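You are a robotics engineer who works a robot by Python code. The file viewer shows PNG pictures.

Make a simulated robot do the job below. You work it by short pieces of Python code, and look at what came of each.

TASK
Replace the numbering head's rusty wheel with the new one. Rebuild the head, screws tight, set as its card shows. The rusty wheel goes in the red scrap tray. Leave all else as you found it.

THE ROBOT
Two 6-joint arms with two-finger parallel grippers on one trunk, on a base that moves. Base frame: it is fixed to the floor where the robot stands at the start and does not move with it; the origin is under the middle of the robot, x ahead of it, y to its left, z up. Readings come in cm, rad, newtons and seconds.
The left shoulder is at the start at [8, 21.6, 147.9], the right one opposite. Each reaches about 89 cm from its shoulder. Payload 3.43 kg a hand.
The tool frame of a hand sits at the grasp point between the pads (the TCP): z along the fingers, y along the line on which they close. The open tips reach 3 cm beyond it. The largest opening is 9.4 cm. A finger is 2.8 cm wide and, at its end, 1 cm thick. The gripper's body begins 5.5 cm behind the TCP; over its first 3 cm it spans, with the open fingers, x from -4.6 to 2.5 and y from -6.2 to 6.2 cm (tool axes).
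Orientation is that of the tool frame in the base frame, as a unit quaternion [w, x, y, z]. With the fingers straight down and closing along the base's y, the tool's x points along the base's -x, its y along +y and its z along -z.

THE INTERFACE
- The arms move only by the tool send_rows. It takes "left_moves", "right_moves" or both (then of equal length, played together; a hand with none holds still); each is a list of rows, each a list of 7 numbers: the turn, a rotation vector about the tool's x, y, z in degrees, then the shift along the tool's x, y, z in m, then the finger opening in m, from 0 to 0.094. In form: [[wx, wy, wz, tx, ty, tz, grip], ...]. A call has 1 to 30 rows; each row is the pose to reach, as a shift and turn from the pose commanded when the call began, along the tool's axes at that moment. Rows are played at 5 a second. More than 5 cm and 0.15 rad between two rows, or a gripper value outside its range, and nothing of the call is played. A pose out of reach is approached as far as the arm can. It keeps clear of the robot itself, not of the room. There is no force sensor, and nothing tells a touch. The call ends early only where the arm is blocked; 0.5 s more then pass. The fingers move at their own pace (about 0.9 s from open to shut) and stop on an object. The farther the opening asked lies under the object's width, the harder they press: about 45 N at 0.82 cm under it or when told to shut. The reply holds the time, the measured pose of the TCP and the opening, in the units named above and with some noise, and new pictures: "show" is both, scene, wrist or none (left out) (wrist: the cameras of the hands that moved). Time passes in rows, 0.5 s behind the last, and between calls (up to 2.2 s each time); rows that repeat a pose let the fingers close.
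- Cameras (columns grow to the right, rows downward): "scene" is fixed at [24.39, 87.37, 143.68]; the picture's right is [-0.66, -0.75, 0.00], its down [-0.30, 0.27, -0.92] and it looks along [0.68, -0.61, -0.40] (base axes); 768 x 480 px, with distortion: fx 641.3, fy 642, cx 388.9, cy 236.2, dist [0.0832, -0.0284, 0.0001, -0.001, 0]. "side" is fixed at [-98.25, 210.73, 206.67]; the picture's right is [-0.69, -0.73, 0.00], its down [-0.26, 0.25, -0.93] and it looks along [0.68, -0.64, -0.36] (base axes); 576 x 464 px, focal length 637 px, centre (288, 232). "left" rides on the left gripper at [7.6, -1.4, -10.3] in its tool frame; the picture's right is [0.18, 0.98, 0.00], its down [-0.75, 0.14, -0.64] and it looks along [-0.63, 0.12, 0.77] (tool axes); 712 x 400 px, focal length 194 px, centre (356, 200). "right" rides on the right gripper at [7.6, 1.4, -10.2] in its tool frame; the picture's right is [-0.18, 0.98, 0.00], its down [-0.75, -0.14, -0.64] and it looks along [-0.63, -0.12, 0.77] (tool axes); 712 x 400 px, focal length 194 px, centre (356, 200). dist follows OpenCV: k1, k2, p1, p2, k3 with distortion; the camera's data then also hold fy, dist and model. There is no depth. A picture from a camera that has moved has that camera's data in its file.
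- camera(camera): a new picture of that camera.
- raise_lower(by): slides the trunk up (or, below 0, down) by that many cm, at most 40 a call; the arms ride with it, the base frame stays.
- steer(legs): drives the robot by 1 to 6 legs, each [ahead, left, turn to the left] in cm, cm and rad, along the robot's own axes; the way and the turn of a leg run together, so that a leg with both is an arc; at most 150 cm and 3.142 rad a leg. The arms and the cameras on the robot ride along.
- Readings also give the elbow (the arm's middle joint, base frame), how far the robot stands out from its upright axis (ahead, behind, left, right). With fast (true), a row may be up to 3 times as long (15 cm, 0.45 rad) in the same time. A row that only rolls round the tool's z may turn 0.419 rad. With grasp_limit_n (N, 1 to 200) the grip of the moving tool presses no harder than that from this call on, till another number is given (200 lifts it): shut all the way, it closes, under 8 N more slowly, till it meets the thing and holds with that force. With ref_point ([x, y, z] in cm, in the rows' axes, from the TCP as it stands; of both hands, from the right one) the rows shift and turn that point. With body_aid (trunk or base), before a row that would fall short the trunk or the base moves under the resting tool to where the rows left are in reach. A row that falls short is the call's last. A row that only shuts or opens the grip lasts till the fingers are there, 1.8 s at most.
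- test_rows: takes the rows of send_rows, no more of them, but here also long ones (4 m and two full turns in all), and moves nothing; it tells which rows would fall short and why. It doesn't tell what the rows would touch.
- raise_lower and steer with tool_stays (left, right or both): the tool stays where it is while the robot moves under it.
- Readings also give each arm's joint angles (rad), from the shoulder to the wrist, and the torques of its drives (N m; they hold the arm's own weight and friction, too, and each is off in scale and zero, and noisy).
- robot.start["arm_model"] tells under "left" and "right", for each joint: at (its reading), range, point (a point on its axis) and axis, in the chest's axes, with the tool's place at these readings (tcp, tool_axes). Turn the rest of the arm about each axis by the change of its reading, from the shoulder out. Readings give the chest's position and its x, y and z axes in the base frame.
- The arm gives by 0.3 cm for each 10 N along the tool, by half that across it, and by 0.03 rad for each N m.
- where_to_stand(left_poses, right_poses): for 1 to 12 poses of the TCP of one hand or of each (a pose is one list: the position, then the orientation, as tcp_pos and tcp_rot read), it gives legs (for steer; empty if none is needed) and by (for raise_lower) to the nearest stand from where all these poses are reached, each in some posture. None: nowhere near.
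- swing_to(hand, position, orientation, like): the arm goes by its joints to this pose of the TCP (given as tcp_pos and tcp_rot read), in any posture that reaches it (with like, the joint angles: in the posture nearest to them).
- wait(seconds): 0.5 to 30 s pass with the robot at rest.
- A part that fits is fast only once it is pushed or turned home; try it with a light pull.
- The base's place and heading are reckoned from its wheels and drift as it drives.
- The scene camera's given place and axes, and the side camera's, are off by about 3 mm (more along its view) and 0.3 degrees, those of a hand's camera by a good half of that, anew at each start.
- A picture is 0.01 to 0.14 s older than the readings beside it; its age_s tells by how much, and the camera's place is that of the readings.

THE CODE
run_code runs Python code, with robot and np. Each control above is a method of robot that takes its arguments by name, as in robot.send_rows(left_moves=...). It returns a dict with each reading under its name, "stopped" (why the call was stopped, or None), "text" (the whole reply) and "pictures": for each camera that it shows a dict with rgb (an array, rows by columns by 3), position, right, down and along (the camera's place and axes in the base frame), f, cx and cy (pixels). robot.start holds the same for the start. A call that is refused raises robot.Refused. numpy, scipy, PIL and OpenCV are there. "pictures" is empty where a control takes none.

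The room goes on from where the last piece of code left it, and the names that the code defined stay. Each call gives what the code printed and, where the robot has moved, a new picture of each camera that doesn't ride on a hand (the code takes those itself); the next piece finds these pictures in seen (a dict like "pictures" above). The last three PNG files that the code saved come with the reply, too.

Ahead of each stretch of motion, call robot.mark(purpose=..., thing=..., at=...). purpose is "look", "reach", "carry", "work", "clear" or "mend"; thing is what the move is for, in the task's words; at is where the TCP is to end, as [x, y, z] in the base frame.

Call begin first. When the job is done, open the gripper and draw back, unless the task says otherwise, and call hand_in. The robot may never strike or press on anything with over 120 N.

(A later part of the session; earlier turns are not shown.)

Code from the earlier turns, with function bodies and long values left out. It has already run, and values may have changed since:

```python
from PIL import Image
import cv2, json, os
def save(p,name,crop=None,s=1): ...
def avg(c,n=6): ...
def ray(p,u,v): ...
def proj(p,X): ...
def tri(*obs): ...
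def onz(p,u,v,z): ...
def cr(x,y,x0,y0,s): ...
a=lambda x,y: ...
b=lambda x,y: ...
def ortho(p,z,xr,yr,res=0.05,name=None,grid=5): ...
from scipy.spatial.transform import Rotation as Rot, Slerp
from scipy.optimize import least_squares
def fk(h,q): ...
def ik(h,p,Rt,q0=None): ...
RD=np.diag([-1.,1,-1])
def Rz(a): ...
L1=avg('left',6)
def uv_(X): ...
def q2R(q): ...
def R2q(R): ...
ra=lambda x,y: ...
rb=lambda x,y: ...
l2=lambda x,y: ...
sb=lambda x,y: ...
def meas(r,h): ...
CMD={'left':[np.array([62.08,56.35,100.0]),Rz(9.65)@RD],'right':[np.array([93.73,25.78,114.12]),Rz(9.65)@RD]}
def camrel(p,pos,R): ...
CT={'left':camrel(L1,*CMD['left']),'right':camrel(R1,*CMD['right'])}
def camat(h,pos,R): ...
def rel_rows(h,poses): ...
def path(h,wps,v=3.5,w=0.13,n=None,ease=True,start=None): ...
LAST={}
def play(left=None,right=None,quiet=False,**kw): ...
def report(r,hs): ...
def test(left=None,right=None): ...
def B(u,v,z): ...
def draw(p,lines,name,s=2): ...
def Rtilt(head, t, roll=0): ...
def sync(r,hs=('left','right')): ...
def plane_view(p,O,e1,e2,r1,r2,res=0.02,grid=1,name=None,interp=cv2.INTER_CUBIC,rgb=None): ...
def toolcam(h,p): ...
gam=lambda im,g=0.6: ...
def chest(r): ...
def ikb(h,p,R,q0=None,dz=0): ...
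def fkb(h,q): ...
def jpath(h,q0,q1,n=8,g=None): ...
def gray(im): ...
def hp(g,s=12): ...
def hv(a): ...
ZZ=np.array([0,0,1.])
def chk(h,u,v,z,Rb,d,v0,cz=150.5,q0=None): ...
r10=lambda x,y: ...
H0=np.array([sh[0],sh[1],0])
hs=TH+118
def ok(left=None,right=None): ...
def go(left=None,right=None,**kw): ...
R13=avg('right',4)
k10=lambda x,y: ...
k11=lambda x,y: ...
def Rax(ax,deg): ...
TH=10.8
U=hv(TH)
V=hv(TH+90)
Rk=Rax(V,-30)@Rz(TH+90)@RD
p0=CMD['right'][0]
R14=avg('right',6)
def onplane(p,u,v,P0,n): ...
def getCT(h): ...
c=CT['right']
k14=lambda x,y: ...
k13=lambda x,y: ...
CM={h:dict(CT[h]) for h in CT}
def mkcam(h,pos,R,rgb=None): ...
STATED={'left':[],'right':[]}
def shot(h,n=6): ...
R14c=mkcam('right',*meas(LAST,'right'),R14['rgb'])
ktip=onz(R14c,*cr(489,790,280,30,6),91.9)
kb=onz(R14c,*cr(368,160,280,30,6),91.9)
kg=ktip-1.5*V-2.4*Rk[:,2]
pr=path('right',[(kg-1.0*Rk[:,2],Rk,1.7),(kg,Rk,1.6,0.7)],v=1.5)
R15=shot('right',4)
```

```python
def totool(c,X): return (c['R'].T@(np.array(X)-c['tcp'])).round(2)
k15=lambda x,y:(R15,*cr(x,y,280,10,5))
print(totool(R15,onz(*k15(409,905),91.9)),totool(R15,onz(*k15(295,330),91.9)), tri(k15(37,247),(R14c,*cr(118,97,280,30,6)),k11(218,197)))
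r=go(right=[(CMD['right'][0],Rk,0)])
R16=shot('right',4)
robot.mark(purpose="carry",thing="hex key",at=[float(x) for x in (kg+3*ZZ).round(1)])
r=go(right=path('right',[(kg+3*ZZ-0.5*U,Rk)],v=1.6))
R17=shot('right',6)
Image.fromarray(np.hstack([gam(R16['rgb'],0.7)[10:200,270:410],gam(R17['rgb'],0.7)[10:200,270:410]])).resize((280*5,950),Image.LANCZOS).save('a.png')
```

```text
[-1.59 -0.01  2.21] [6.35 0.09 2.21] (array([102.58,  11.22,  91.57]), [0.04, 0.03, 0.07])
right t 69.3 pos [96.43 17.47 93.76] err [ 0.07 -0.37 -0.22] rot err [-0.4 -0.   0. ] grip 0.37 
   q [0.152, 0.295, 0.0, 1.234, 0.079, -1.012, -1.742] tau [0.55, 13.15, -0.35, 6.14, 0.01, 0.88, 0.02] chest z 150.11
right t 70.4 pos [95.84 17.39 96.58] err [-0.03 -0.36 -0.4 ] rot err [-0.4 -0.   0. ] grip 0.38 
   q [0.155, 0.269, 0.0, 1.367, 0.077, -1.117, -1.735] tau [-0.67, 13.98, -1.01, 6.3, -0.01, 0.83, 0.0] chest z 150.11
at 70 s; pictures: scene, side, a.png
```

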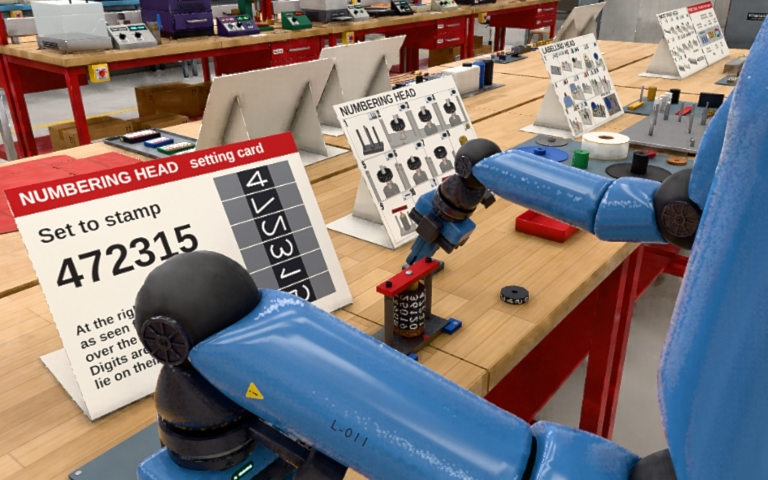

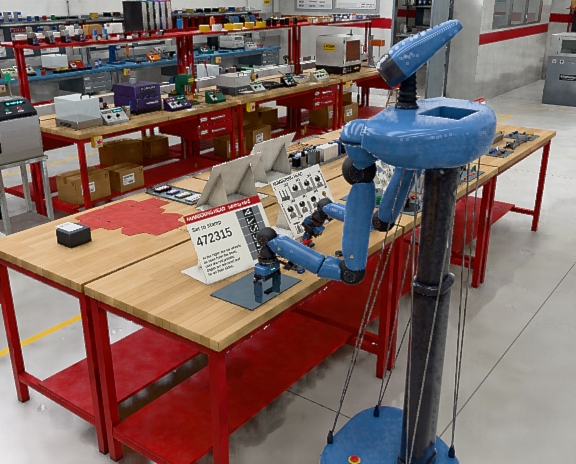

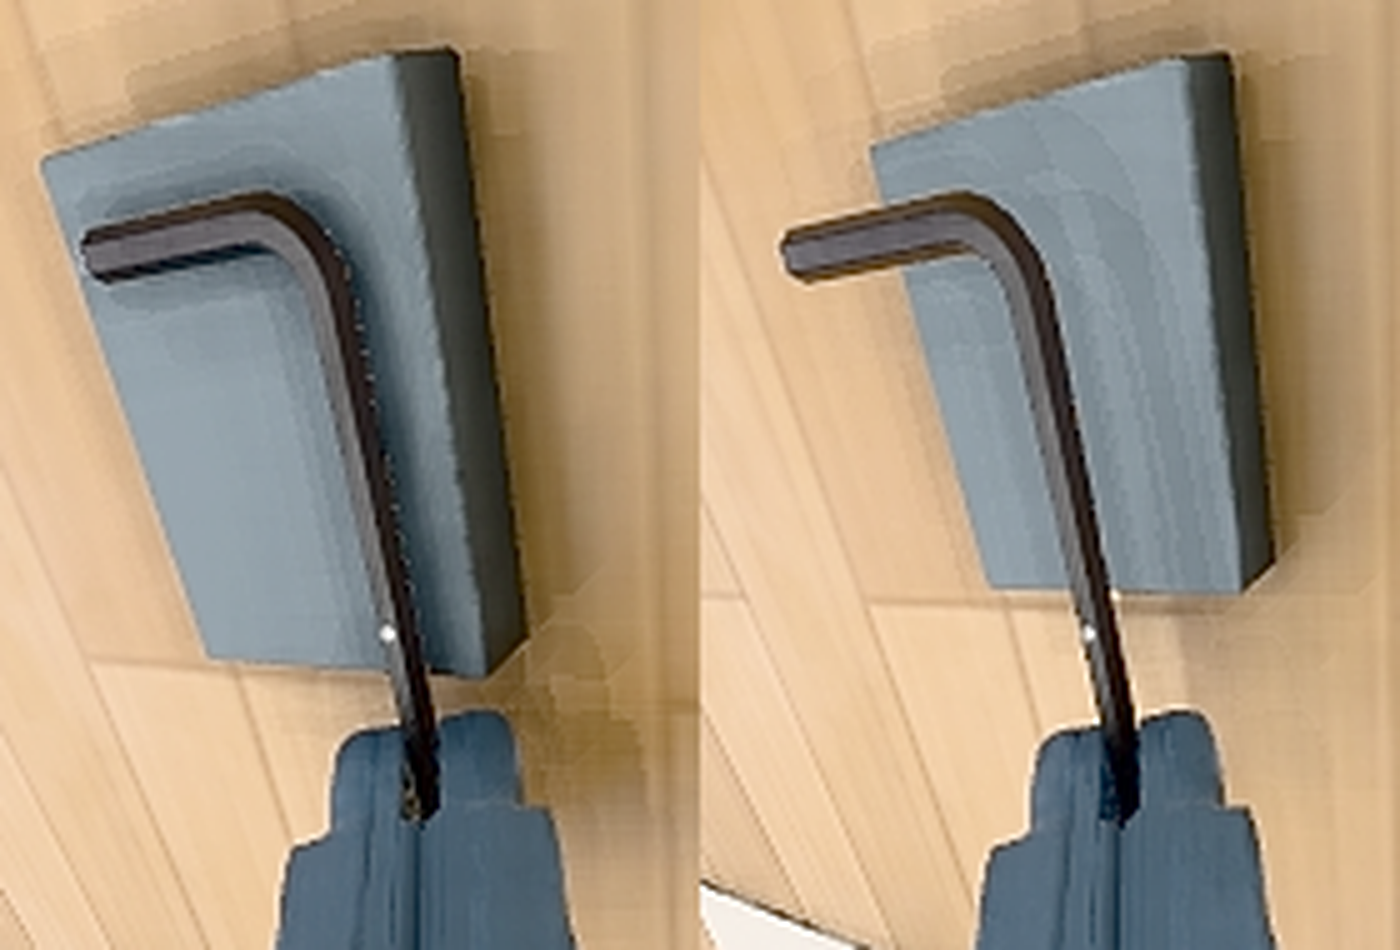

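```python
ZT=90.2
def boxpts(lo,hi,d=0.5):
    g=[np.linspace(a,b,max(2,int(np.ceil((b-a)/d))+1)) for a,b in zip(lo,hi)]
    P_=np.stack(np.meshgrid(*g,indexing='ij'),-1).reshape(-1,3)
    m=np.any((np.abs(P_-lo)<1e-9)|(np.abs(P_-hi)<1e-9),1); return P_[m]
def handpts(h,g):
    s=1 if h=='right' else -1; out={}
    f=[]
    for sg in (1,-1):
        a=boxpts(np.array([-1.4,g/2,0.4]),np.array([1.4,g/2+1.0,3.0]),0.25); b=boxpts(np.array([-1.5,g/2,-5.5]),np.array([1.5,g/2+1.5,0.4]),0.25)
        f+= [a*[1,sg,1],b*[1,sg,1]]
    out['fing']=np.concatenate(f)
    out['body']=np.concatenate([boxpts(np.array([-4.6,-6.2,-8.5]),np.array([2.5,6.2,-5.5]),0.5),boxpts(np.array([-4.8,-5.5,-25]),np.array([4.8,5.5,-8.5]),1)])
    out['cam']=boxpts(np.array([5.5,s*1.4-2.6,-15]),np.array([11.5,s*1.4+2.6,-8.7]),1)
    return out
OBS={}
def setobs():
    OBS.clear()
    OBS.update(bench=('box',(-14.6,-70,80),(60,70,ZT)),base=('box',(-4.6,-7.3,ZT),(4.6,7.3,91.4)),plate=('box',(-1.7,-6.2,99.9),(1.7,6.2,101.5)),
      postL=('cyl',(0,4.87),0.7,91,100),postR=('cyl',(0,-4.87),0.7,91,100),stack=('cyl',(0,0),2.37,91,98.8),shaft=('cyl',(0,0),0.5,91,101.2),pawl=('box',(2.3,-.55,91),(3.0,.55,99)),
      pad=('box',(8.2,-22.2,ZT),(13.2,-15.8,91.7)),tray=('box',(-6,-63,ZT),(8,-45,93.5)),neww=('cyl',(-7,-21),2.37,ZT,91.4),rack=('box',(-6.5,25.5,ZT),(-4,32.5,91.9)))
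setobs()
def dist(Pw,o):
    Q=np.stack([(Pw-H0)@U,(Pw-H0)@V,Pw[:,2]],1)
    if o[0]=='box':
        d=np.maximum(np.array(o[1])-Q,Q-np.array(o[2]))
    else:
        d=np.stack([np.hypot(Q[:,0]-o[1][0],Q[:,1]-o[1][1])-o[2],np.maximum(o[3]-Q[:,2],Q[:,2]-o[4])],1)
    return (np.linalg.norm(np.maximum(d,0),axis=1)+np.minimum(d.max(1),0)).min()
def clear(h,seq,extra=None,skip=(),thr=1.5,g=None):
    res={}
    for i,(p,R,gg) in enumerate(seq):
        hp_=handpts(h,g if g is not None else max(gg,0.4))
        if extra is not None: hp_['load']=extra
        for k,pts in hp_.items():
            Pw=p+pts@R.T
            for n,o in OBS.items():
                if n in skip: continue
                d=dist(Pw,o)
                if d<res.get((k,n),(99,))[0]: res[(k,n)]=(round(float(d),2),i)
    print('clearance',h,{k:v for k,v in res.items() if v[0]<thr})
def keypts(o,ez,ex): return np.array([o+ez*t for t in np.linspace(0,9.14,12)]+[o+ez*9.14+ex*t for t in np.linspace(0,3.4,6)])
KR=(np.array([-1.59,0,2.25]),np.array([1.,0,0]),np.array([0,-0.866,0.5]))
def Rhor(head): z=hv(head); return np.stack([ZZ,np.cross(z,ZZ),z],1)
q0=np.array(LAST['right_joint angles'])
for hh in (30,45,60):
    Rh=Rhor(TH+hh); tip=B(-9,-7,100); ph=tip-Rh@KR[0]
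    ex=Rh@KR[2]; RL=np.stack([ex,np.cross(-ZZ,ex),-ZZ],1); pL=tip+10.54*ZZ+0.7*ex
    print(hh,[ikb('right',ph,Rh,[0,-.3,0,1.7,s*1.5,-s2*0.8,s3]) for s,s2,s3 in ((1,1,-1.6),(-1,-1,-1.6))],ikb('left',pL,RL))
```

```text
30 [(array([ 0.533, -0.311,  0.   ,  1.583,  1.739, -1.074,  1.229]), 0.0), (array([ 0.533, -0.311,  0.   ,  1.583, -1.403,  1.073, -1.913]), 0.0)] (array([-0.832,  0.687,  0.   ,  1.208, -0.   , -1.894, -0.747]), 0.0)
45 [(array([ 0.616, -0.165,  0.   ,  1.461,  1.619, -1.4  ,  1.292]), 0.0), (array([ 0.616, -0.165,  0.   ,  1.462, -1.522,  1.4  , -1.849]), 0.0)] (array([-0.835,  0.683,  0.   ,  1.214, -0.   , -1.897, -0.483]), 0.0)
60 [(array([ 6.250e-01, -1.000e-03,  0.000e+00,  1.293e+00,  1.545e+00,
       -1.660e+00,  1.291e+00]), 0.0), (array([ 6.250e-01, -1.000e-03,  0.000e+00,  1.293e+00, -1.596e+00,
        1.660e+00, -1.850e+00]), 0.0)] (array([-0.838,  0.681,  0.   ,  1.217, -0.   , -1.899, -0.218]), 0.0)
at 70 s; pictures: none, as the robot has not moved
```

```python
sync(LAST)
hh=-15; Rh=Rhor(TH+hh); tipH=B(-9.5,-8,100); ph=tipH-Rh@KR[0]
ex=Rh@KR[2]; RL=np.stack([-ex,np.cross(-ZZ,-ex),-ZZ],1); pL=tipH+10.54*ZZ+0.7*ex
q1,e=ikb('right',ph,Rh,[0,-.3,0,1.7,-1.2,-0.8,-1.8]); print(q1,e,ikb('left',pL+3*ZZ,RL))
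wps=jpath('right',q0,q1,8); wps[-1]=(ph,Rh,None)
for w in wps: print(uv_(w[0]),w[1][:,2].round(2))
pr=path('right',wps,v=3.5,w=0.12); print(len(pr))
clear('right',pr,keypts(*KR),thr=3)
```

```text
[-0.318 -0.432  0.     1.663 -2.034 -0.669 -1.004] 0.0 (array([-0.846,  0.738,  0.   ,  1.21 , -0.   , -1.947,  1.623]), 0.0)
[  4.3 -15.4  94.5] [ 0.51 -0.11 -0.85]
[  1.4 -16.4  93.6] [ 0.56 -0.28 -0.78]
[ -1.1 -17.   93.9] [ 0.63 -0.41 -0.66]
[ -3.2 -16.8  95.1] [ 0.72 -0.47 -0.52]
[ -5.1 -15.7  96.8] [ 0.81 -0.46 -0.36]
[ -7.  -13.7  98.7] [ 0.9  -0.39 -0.21]
[ -9.1 -10.8 100.4] [ 0.96 -0.25 -0.09]
[-11.7  -7.4 101.6] [ 1.   -0.07  0.  ]
17
clearance right {('fing', 'bench'): (-0.06, 4), ('fing', 'pad'): (1.39, 1), ('fing', 'neww'): (2.91, 8), ('body', 'bench'): (1.66, 6), ('body', 'plate'): (0.06, 5), ('body', 'postR'): (1.45, 5), ('load', 'bench'): (0.96, 4), ('load', 'pad'): (2.28, 1)}
at 70 s; pictures: none, as the robot has not moved
```

```python
Rs_=[w[1] for w in wps]
pr=path('right',[(B(4.5,-15.5,100),Rs_[0]),(B(-2,-16.5,101.5),Rs_[2]),(B(-8,-14,101.8),Rs_[5]),(ph,Rh)],v=3.5,w=0.12); print(len(pr))
clear('right',pr,keypts(*KR),thr=3)
pl=path('left',[(B(-13,22,108),Rz(TH+15)@RD,5.5),(B(-9.5,-1,113.2),Rz(TH+38)@RD,3.0),(pL+3*ZZ,RL,2.6)],v=3.8,w=0.12,n=len(pr)+3); print(len(pl))
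clear('left',pl,thr=4)
def mutual(pl,pr,gl=None,gr=None):
    from scipy.spatial import cKDTree
    n=max(len(pl),len(pr)); best=(99,)
    for i in range(n):
        a=pl[min(i,len(pl)-1)]; b=pr[min(i,len(pr)-1)]
        A_=a[0]+np.concatenate(list(handpts('left',max(a[2],.4)).values()))@a[1].T; B_=b[0]+np.concatenate(list(handpts('right',max(b[2],.4)).values()))@b[1].T
        d=cKDTree(A_).query(B_)[0].min()
        if d<best[0]: best=(round(float(d),1),i)
    print('hand to hand',best)
mutual(pl,pr); print(ok(pl,pr))
```

```text
17
clearance right {('fing', 'pad'): (2.73, 0), ('body', 'plate'): (2.61, 7)}
20
clearance left {}
hand to hand (6.9, 16)
TEST: left hand would fall short: row 3, 4, 5, 6, 7, 8, 9, 10, 11, 12, 13, 14, 15, 16, 17, 18, 19, 20 (row 3: joint 5 at its end (1 is at the shoulder); short by 1.1 cm and 0.017 rad; no clear posture reaches the last pose from here; it does with the base -7.1 cm ahead and -7.1 to the left; with body_aid the robot looks for a place from which the rows are in reach)
False
at 70 s; pictures: scene, side
```

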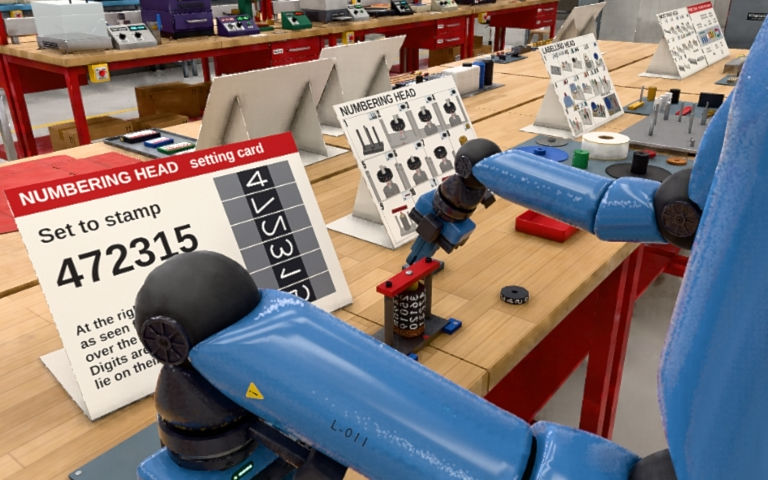

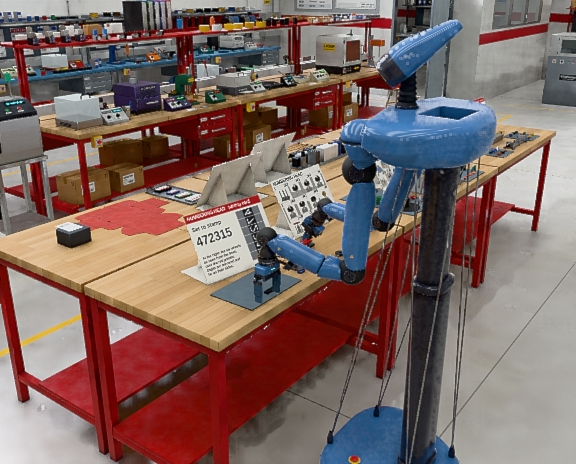

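```python
qL0=np.array(LAST['left_joint angles']); qL1,e=ikb('left',pL+3*ZZ,RL); print(qL0,qL1,e)
wl=jpath('left',qL0,qL1,8,2.6); wl[-1]=(pL+3*ZZ,RL,2.6)
for w in wl: print(uv_(w[0]))
pl=path('left',wl,v=4.2,w=0.12,n=len(pr)+3); print(len(pl)); clear('left',pl,thr=4); mutual(pl,pr)
print(ok(pl,pr)); print(ok(None,pr))
```

```text
[ 3.610e-01 -7.200e-02  0.000e+00  2.053e+00 -2.000e-03 -1.979e+00
 -3.630e-01] [-0.846  0.738  0.     1.21  -0.    -1.947  1.623] 0.0
[-13.2  43.3 102.7]
[ -8.8  38.3 103.2]
[ -5.3  32.1 104.1]
[ -3.   24.9 105.4]
[ -2.   17.1 106.9]
[ -2.7   8.8 108.9]
[ -5.    0.5 111.1]
[ -9.   -7.5 113.5]
20
clearance left {}
hand to hand (6.7, 17)
True
True
at 70 s; pictures: scene, side
```

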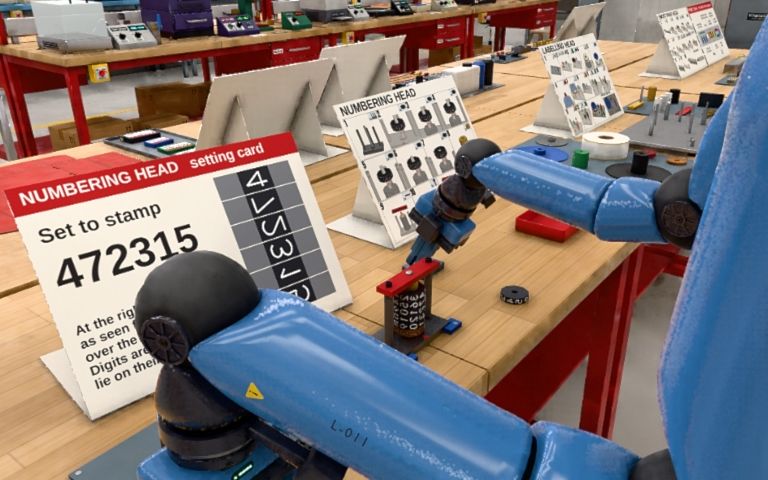

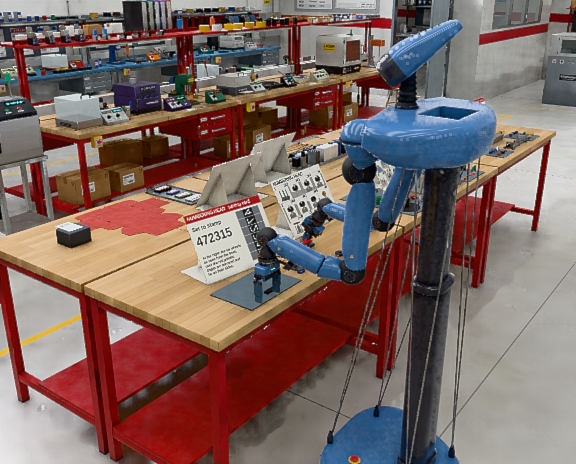

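```python
wl=[(w[0]+ZZ*dz,w[1],w[2]) for w,dz in zip(wl,(0.2,0.4,0.6,0.9,1.2,1.5,1.6,0.6))]
pl=path('left',wl,v=4.2,w=0.12,n=len(pr)+3)
from scipy.spatial import cKDTree
dm=[]
for i in range(len(pl)):
    a=pl[i]; b=pr[min(i,len(pr)-1)]
    dm.append(round(float(cKDTree(a[0]+handpts('left',a[2])['fing']@a[1].T).query(b[0]+keypts(*KR)@b[1].T)[0].min()),1))
print(dm)
assert min(dm)>1.5
robot.mark(purpose="carry",thing="hex key",at=[float(x) for x in ph.round(1)])
r=go(pl,pr)
print(r['chest position'],r['chest axes'])
R18=shot('right'); L18=shot('left')
save(gam(R18['rgb'],0.7),'a.png',s=2); save(gam(L18['rgb'],0.7),'b.png',s=2)
```

```text
[58.7, 56.7, 54.2, 51.6, 49.0, 46.1, 43.0, 39.9, 36.7, 33.6, 30.3, 27.1, 22.3, 16.9, 11.3, 6.4, 2.8, 1.5, 2.1, 2.4]
Traceback (most recent call last):
  File "code42", line 10, in <module>
    assert min(dm)>1.5
           ^^^^^^^^^^^
AssertionError
at 70 s; pictures: none, as the robot has not moved
```

```python
wl[-2]=(wl[-2][0]+0.5*ZZ,)+wl[-2][1:]
pl=path('left',wl,v=4.2,w=0.12,n=len(pr)+5)
dm=[]
for i in range(len(pl)):
    a=pl[i]; b=pr[min(i,len(pr)-1)]
    dm.append(round(float(cKDTree(a[0]+handpts('left',a[2])['fing']@a[1].T).query(b[0]+keypts(*KR)@b[1].T)[0].min()),1))
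print(dm)
assert min(dm)>1.3
robot.mark(purpose="carry",thing="hex key",at=[float(x) for x in ph.round(1)])
r=go(pl,pr)
print(r['chest position'],r['chest axes'])
R18=shot('right'); L18=shot('left')
save(gam(R18['rgb'],0.7),'a.png',s=2); save(gam(L18['rgb'],0.7),'b.png',s=2)
```

```text
[58.8, 57.0, 54.7, 52.5, 50.2, 47.6, 44.8, 41.9, 39.0, 36.1, 33.2, 30.2, 26.0, 20.8, 15.4, 10.8, 7.5, 4.8, 2.6, 1.9, 2.3, 2.4]
TEST: left hand would fall short: row 18 (row 18: joint 5 at its end (1 is at the shoulder); short by 3.1 cm and 0.035 rad; no clear posture reaches the last pose from here; it does with the base -7.1 cm ahead and -7.1 to the left; with body_aid the robot looks for a place from which the rows are in reach)
Traceback (most recent call last):
  File "code43", line 11, in <module>
    r=go(pl,pr)
  File "code32", line 11, in go
    if not ok(left,right): raise RuntimeError('not in reach')
                           ^^^^^^^^^^^^^^^^^^^^^^^^^^^^^^^^^^
RuntimeError: not in reach
at 70 s; pictures: scene, side
```

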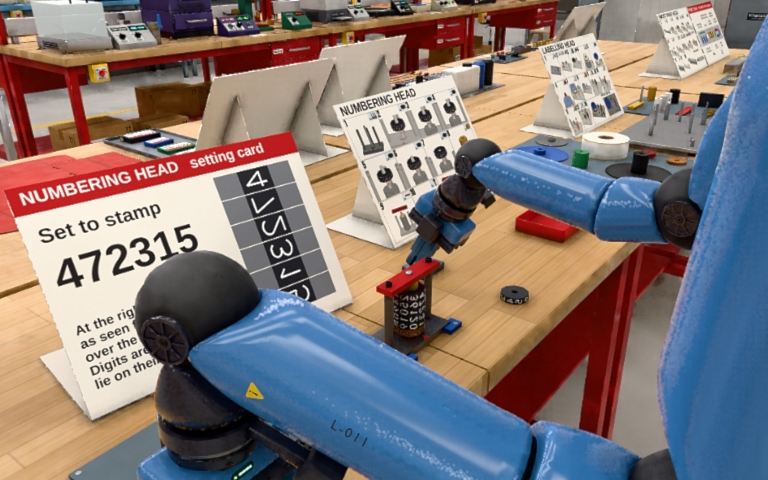

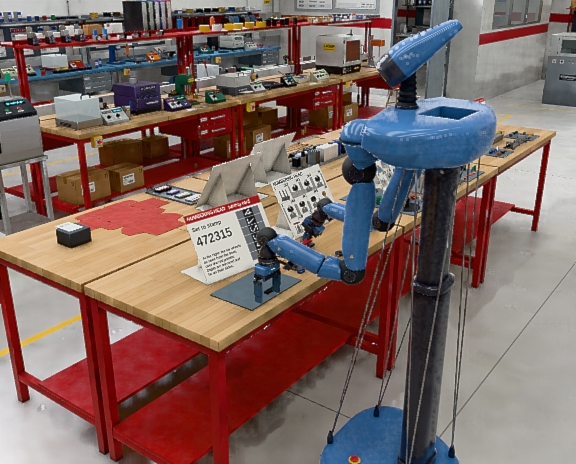

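```python
tipH=B(-9.5,-8,98.5); ph=tipH-Rh@KR[0]; pL=tipH+10.54*ZZ+0.7*ex
pr=path('right',[(B(4.5,-15.5,100),Rs_[0]),(B(-2,-16.5,101.2),Rs_[2]),(B(-8,-14,100.8),Rs_[5]),(ph,Rh)],v=3.5,w=0.12)
clear('right',pr,keypts(*KR),thr=3)
qL1,e=ikb('left',pL+4.2*ZZ,RL); wl=jpath('left',qL0,qL1,8,2.6); wl[-1]=(pL+4.2*ZZ,RL,2.6)
pl=path('left',wl,v=4.2,w=0.12,n=len(pr)+3); clear('left',pl,thr=4); mutual(pl,pr)
dm=[]
for i in range(len(pl)):
    a=pl[i]; b=pr[min(i,len(pr)-1)]
    dm.append(round(float(cKDTree(a[0]+handpts('left',a[2])['fing']@a[1].T).query(b[0]+keypts(*KR)@b[1].T)[0].min()),1))
print(dm)
assert min(dm)>1.3
robot.mark(purpose="carry",thing="hex key",at=[float(x) for x in ph.round(1)])
r=go(pl,pr)
print(r['chest position'],r['chest axes'])
R18=shot('right'); L18=shot('left')
save(gam(R18['rgb'],0.7),'a.png',s=2); save(gam(L18['rgb'],0.7),'b.png',s=2)
```

```text
clearance right {('fing', 'pad'): (2.75, 0), ('body', 'plate'): (2.19, 7)}
clearance left {('fing', 'plate'): (3.92, 12)}
hand to hand (7.8, 17)
[58.7, 56.6, 54.1, 51.6, 49.0, 46.1, 42.9, 39.7, 36.6, 33.4, 30.1, 26.9, 22.2, 16.7, 11.0, 6.1, 2.6, 1.6, 2.5, 2.9]
left t 74.9 pos [ 78.3   21.08 113.29] err [-0.22  0.06  0.05] rot err [ 0.1 -0.4 -0.1] grip 2.68 
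   q [-0.848, 0.723, 0.0, 1.23, -0.005, -1.951, 1.621] tau [0.37, 19.19, -0.08, 6.82, 0.11, 0.01, -0.02] chest z 150.11
right t 74.9 pos [ 76.    20.89 100.32] err [0.12 0.28 0.23] rot err [-0.1  0.2 -0.3] grip 0.38 
   q [-0.337, -0.408, 0.0, 1.606, -2.047, -0.702, -0.976] tau [0.75, 0.34, -0.31, 5.77, -0.85, -0.45, -0.02] chest z 150.11
[28.72, 33.39, 150.11] [[0.9807, 0.1958, -0.0001], [-0.1958, 0.9807, 0.0], [0.0001, 0.0, 1.0]]
at 75 s; pictures: scene, side, a.png, b.png
```

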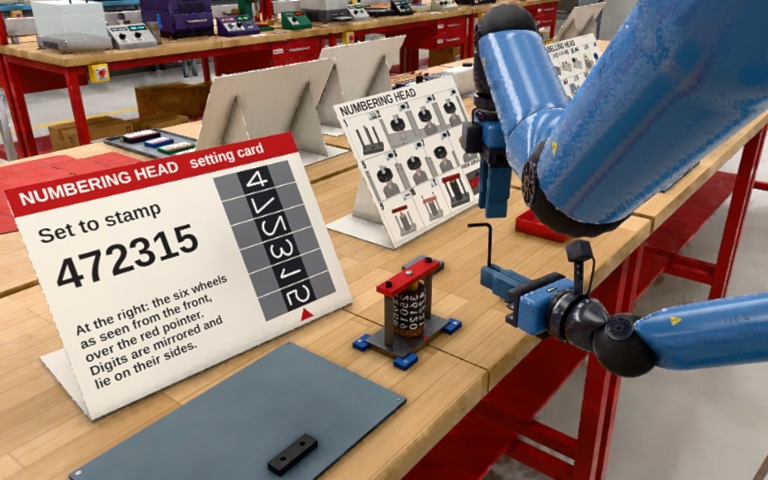

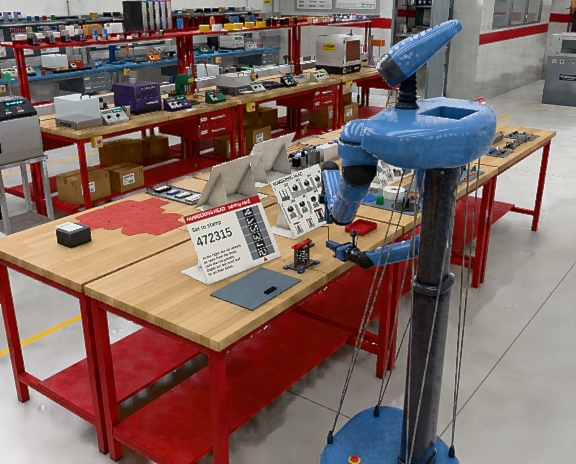

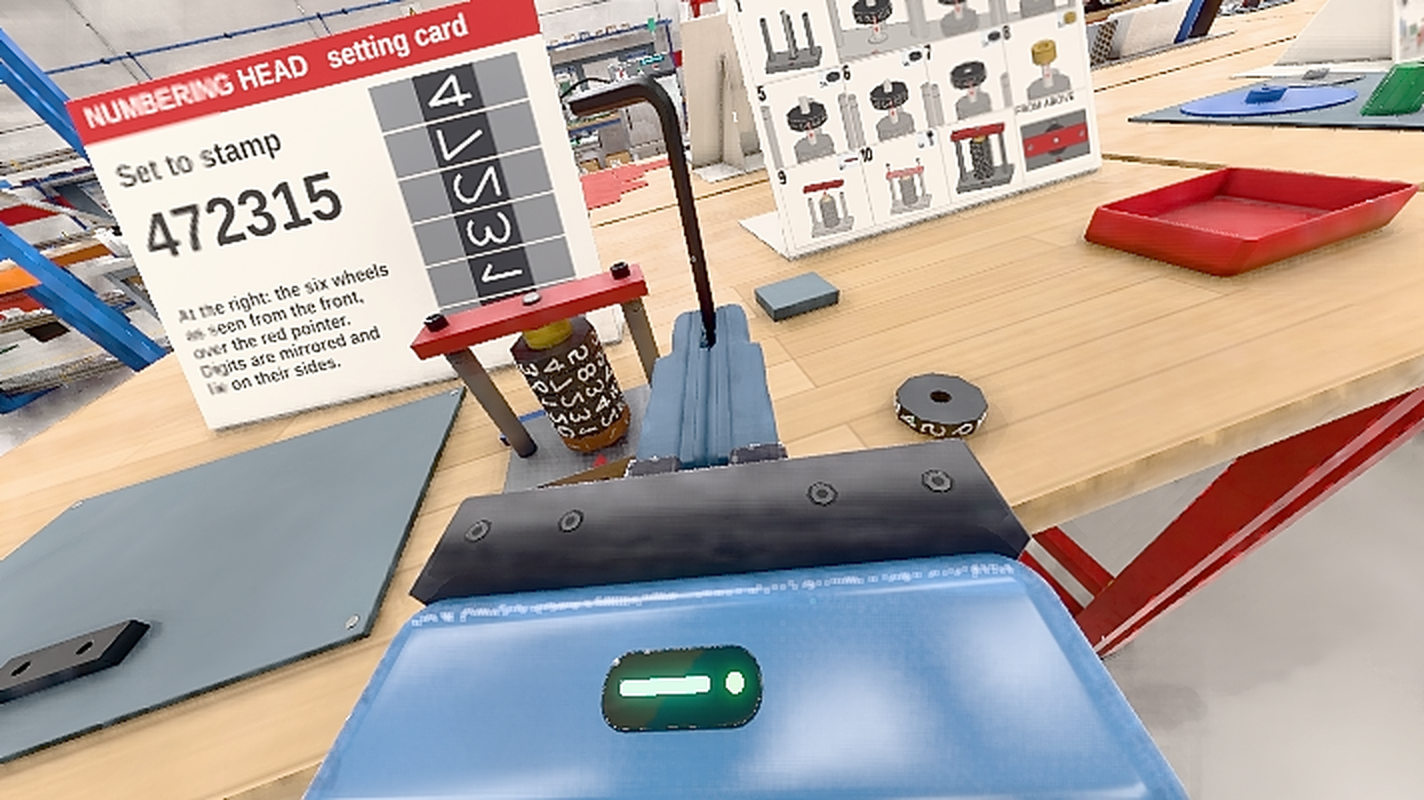

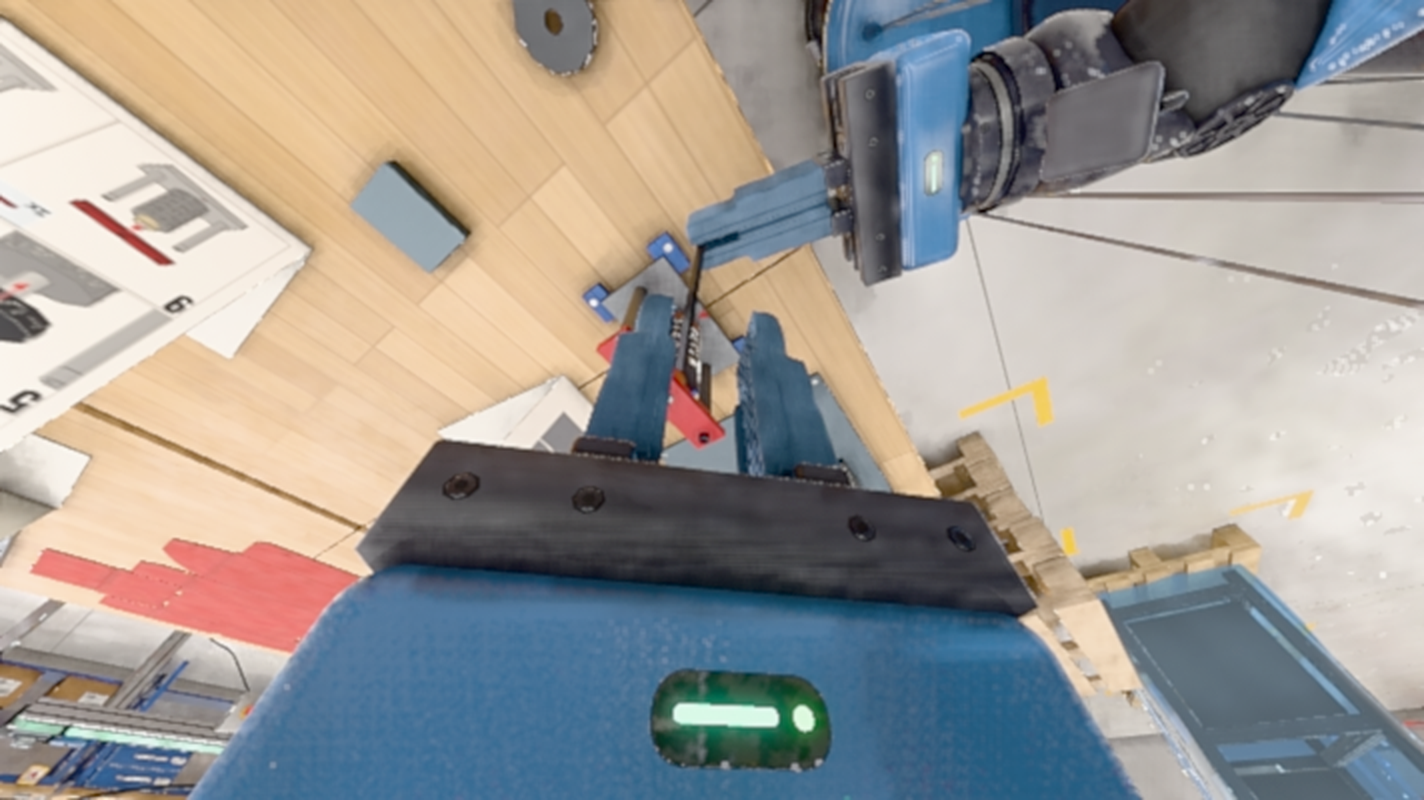

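```python
S1=avg('scene',6)
save(gam(L18['rgb'],0.55),'a.png',(305,100,405,215),10)
save(gam(S1['rgb'],0.7),'b.png',(455,175,535,300),9)
save(gam(L1['rgb'],0.55),'c.png',(260,125,450,215),8)
```

```text
at 75 s; pictures: a.png, b.png, c.png
```

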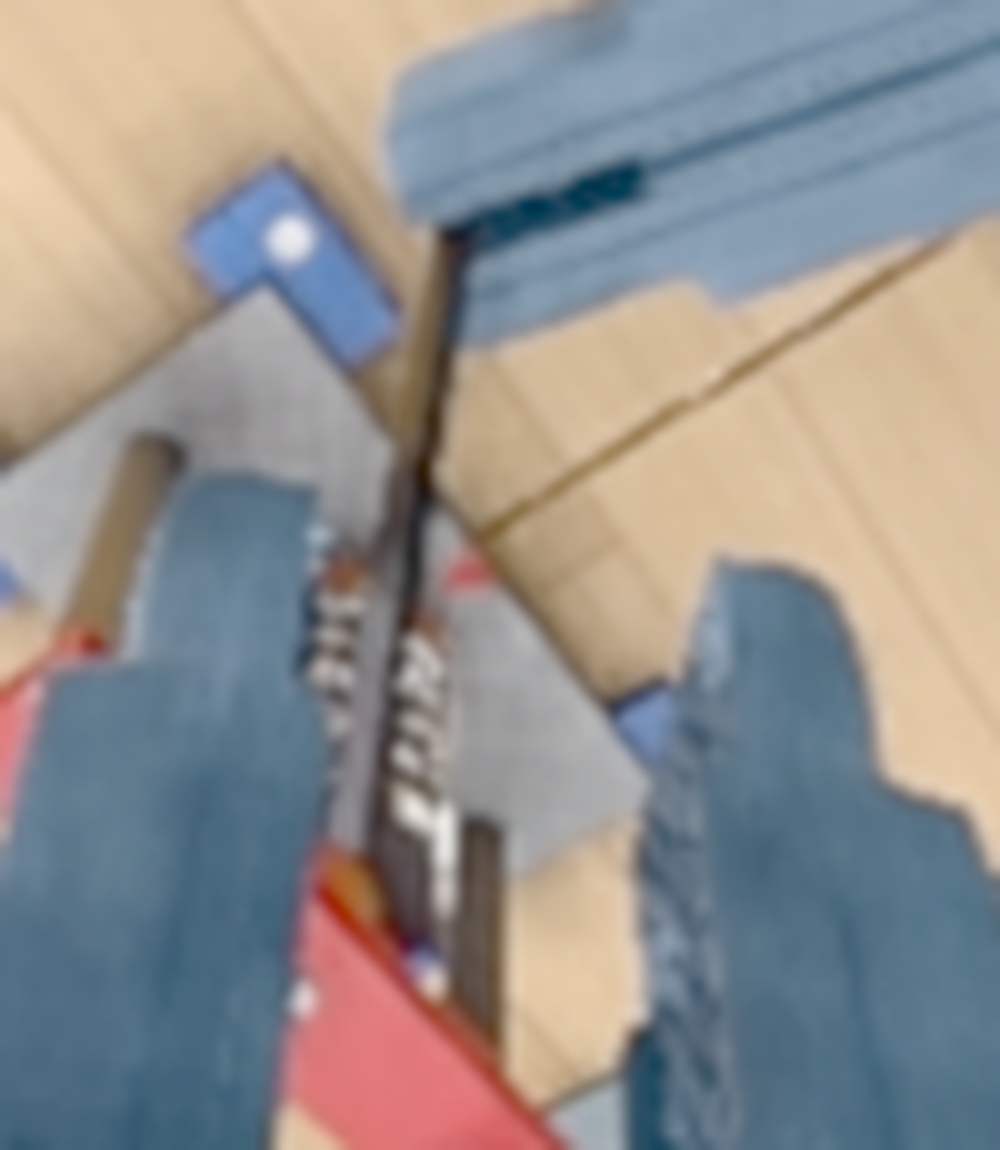

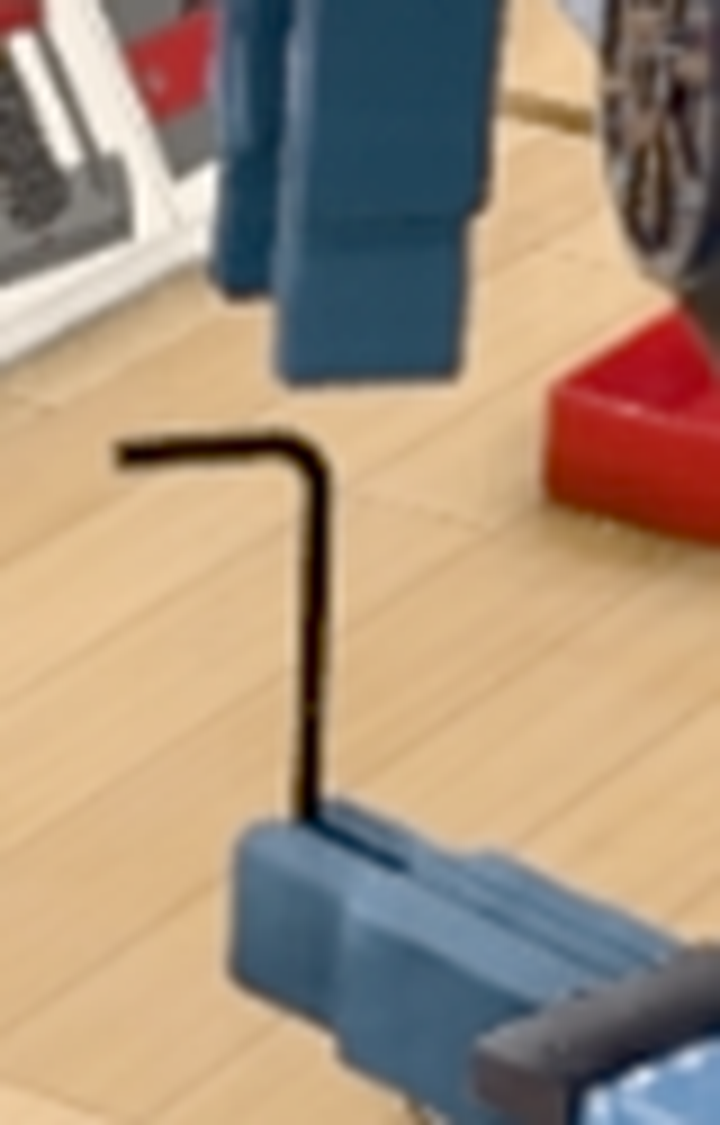

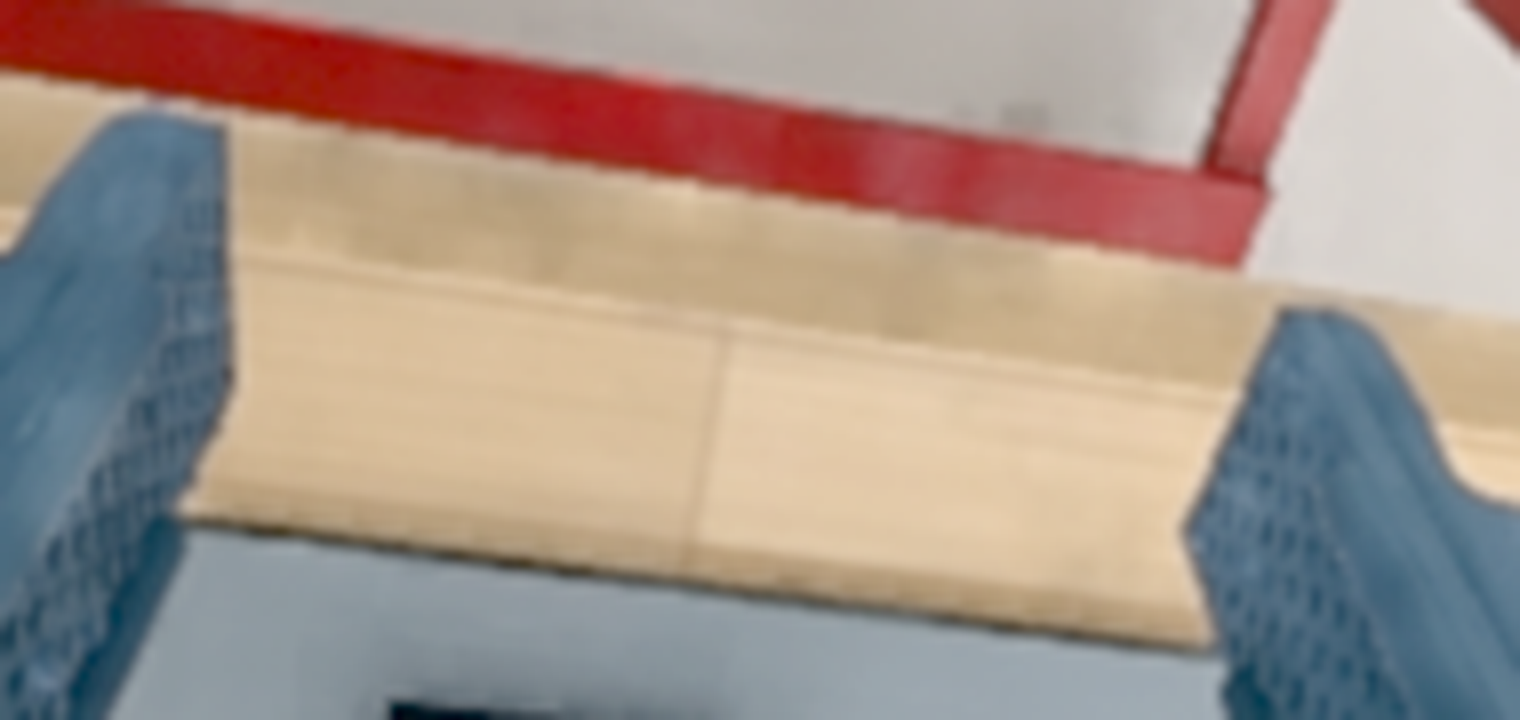

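```python
c=CT['left']
pts={'near':[(9.39,-1,cr(223,125,260,125,8)),(9.39,1,cr(1283,311,260,125,8)),(2.68,-1,cr(318,487,305,100,10)),(2.68,1,cr(718,557,305,100,10))],'far':[(9.39,-1,cr(236,385,260,125,8)),(9.39,1,cr(1183,533,260,125,8))]}
def fres(x,h,pts):
    c=dict(CT[h]); c['position']=CT[h]['position']+x[:3]; out=[]
    for k,l in pts.items():
        for g,s,px in l: out+=list(proj(c,[x[3] if k=='near' else -x[3],s*(g/2+x[4]),3.0])-px)
    return np.r_[np.array(out)/0.4,x[:3]/0.2,(x[3]-1.25)/0.1,(x[4]-0.05)/0.07]
s=least_squares(fres,[0,0,0,1.2,0.05],args=('left',pts)); print(s.x.round(3),s.fun.round(1),CT['left']['position']+s.x[:3])
CM['left']['position']=CT['left']['position']+s.x[:3]
ptsR={'near':[(2.05,-1,cr(358,763,280,30,6)),(2.05,1,cr(537,733,280,30,6)),(6.19,-1,cr(345,611,256,60,6)),(6.19,1,cr(853,522,256,60,6)),(9.39,-1,cr(587,330,0,0,2)),(9.39,1,cr(840,287,0,0,2))],'far':[(6.19,-1,cr(404,775,256,60,6)),(9.39,-1,cr(610,380,0,0,2))]}
s=least_squares(fres,[0,0,0,1.2,0.05],args=('right',ptsR)); print(s.x.round(3),s.fun.round(1),CT['right']['position']+s.x[:3])
print([x['position'].round(2) for x in STATED['right']],[x['position'].round(2) for x in STATED['left']])
L18=mkcam('left',L18['tcp'],L18['R'],L18['rgb'])
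pR,RR=meas(LAST,'right'); kw=pR+keypts(*KR)@RR.T
print('key in left tool',totool(L18,kw[3]),totool(L18,kw[11]),totool(L18,kw[-1]))
def overlay(c,polys,crop,s,name=None,g=0.6,dots=False):
    im=np.array(Image.fromarray(gam(c['rgb'],g)).crop(crop).resize(((crop[2]-crop[0])*s,(crop[3]-crop[1])*s),Image.LANCZOS))
    for pts_,col in polys:
        uv=(proj(c,pts_).reshape(-1,2)-crop[:2]+0.5)*s-0.5
        if dots or len(uv)==1:
            for q in uv: cv2.circle(im,tuple(np.round(q*8).astype(int)),12,col,-1,cv2.LINE_AA,3)
        else: cv2.polylines(im,[np.round(uv*8).astype(np.int32)],False,col,1,cv2.LINE_AA,3)
    if name: Image.fromarray(im).save(name)
    return im
fingR=pR+np.array([[1.4,-1.2,0.4],[1.4,-1.2,3],[1.4,1.2,3],[1.4,1.2,0.4]])@RR.T
overlay(L18,[(kw,(0,255,0)),(fingR,(255,255,0))],(305,95,405,215),8,'a.png');
overlay(R18,[(kw,(0,255,0))],(270,25,390,185),6,'b.png');
```

```text
[-0.089  0.311  0.454  1.338  0.133] [ 0.7  0.1 -0.  -1.3 -0.6  0.7  0.1  0.5  0.   0.5 -0.1 -0.7 -0.4  1.6
  2.3  0.9  1.2] [ 7.55435705 -1.2091836  -9.9158308 ]
[ 0.181 -0.085 -0.028  1.27   0.098] [ 0.3  0.1 -0.1 -0.2 -0.3 -0.2 -1.   0.5  0.2  0.5  0.9 -0.6 -0.5 -2.5
  0.4  2.4  0.9 -0.4 -0.1  0.2  0.7] [  7.78319018   1.38043446 -10.25768242]
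[array([  7.65,   1.37, -10.2 ]), array([  7.45,   1.44, -10.31]), array([  7.48,   1.26, -10.39]), array([  7.7 ,   1.4 , -10.08])] [array([  7.6 ,  -1.41, -10.3 ])]
key in left tool [ 0.38 -0.11 12.08] [ 0.33 -0.16  5.43] [-3.07 -0.16  5.46]
at 75 s; pictures: a.png, b.png
```

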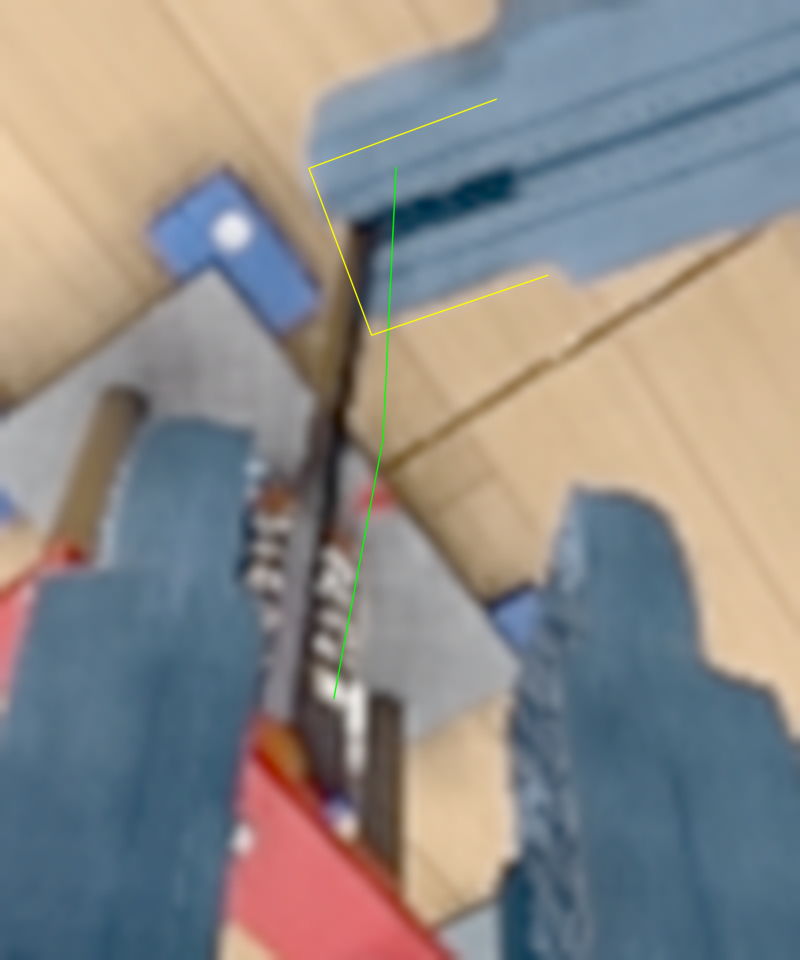

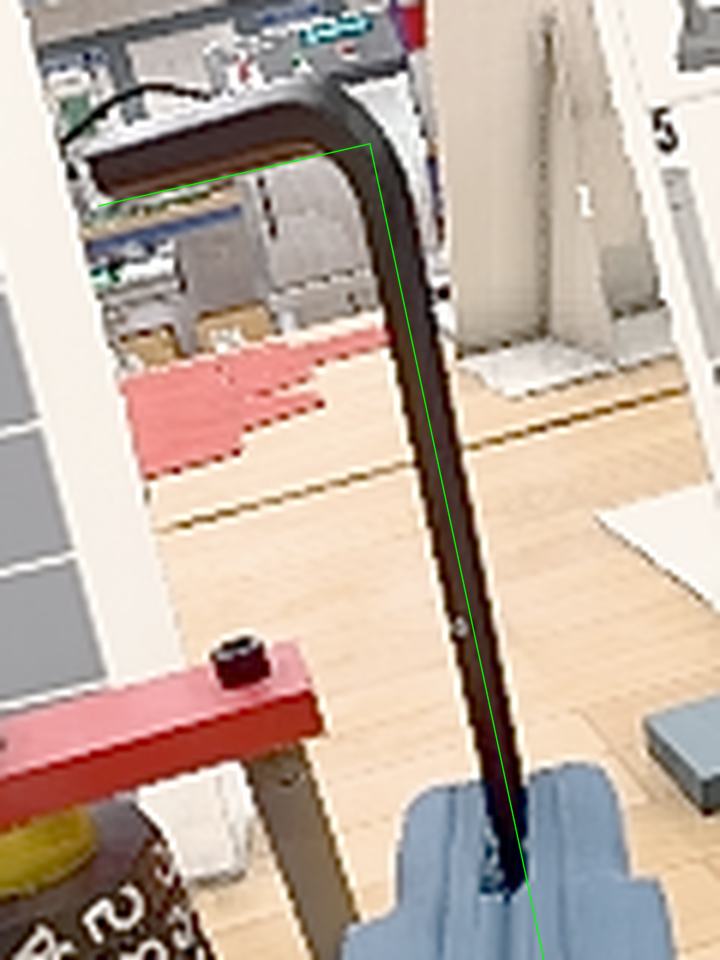

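```python
CM['right']['position']=np.array([7.77,1.36,-10.25])
pc_,Rc_=CMD['left']
tgt=pc_+Rc_@np.array([-0.6,-0.6,3.72])
pl=path('left',[(pc_+Rc_@np.array([-0.55,-0.55,1.5]),None,2.2),(tgt,None,1.7,1.2)],v=1.2)
robot.mark(purpose="reach",thing="hex key",at=[float(x) for x in tgt.round(1)])
r=go(left=pl)
R19=shot('right'); L19=shot('left'); S2=avg('scene',6)
save(gam(L19['rgb'],0.55),'a.png',(305,90,405,215),8)
save(gam(S2['rgb'],0.7),'b.png',(455,190,535,290),9)
save(gam(R19['rgb'],0.6),'c.png',(260,0,400,180),6)
```

```text
left t 76.2 pos [ 79.13  20.99 109.73] err [-0.22 -0.19  0.21] rot err [-0.1  0.1 -0.1] grip 1.8 
   q [-0.838, 0.723, 0.0, 1.115, 0.002, -1.836, 1.614] tau [-0.13, 18.2, -0.22, 7.53, 0.0, -0.09, 0.06] chest z 150.11
at 76 s; pictures: scene, side, a.png, b.png, c.png
```

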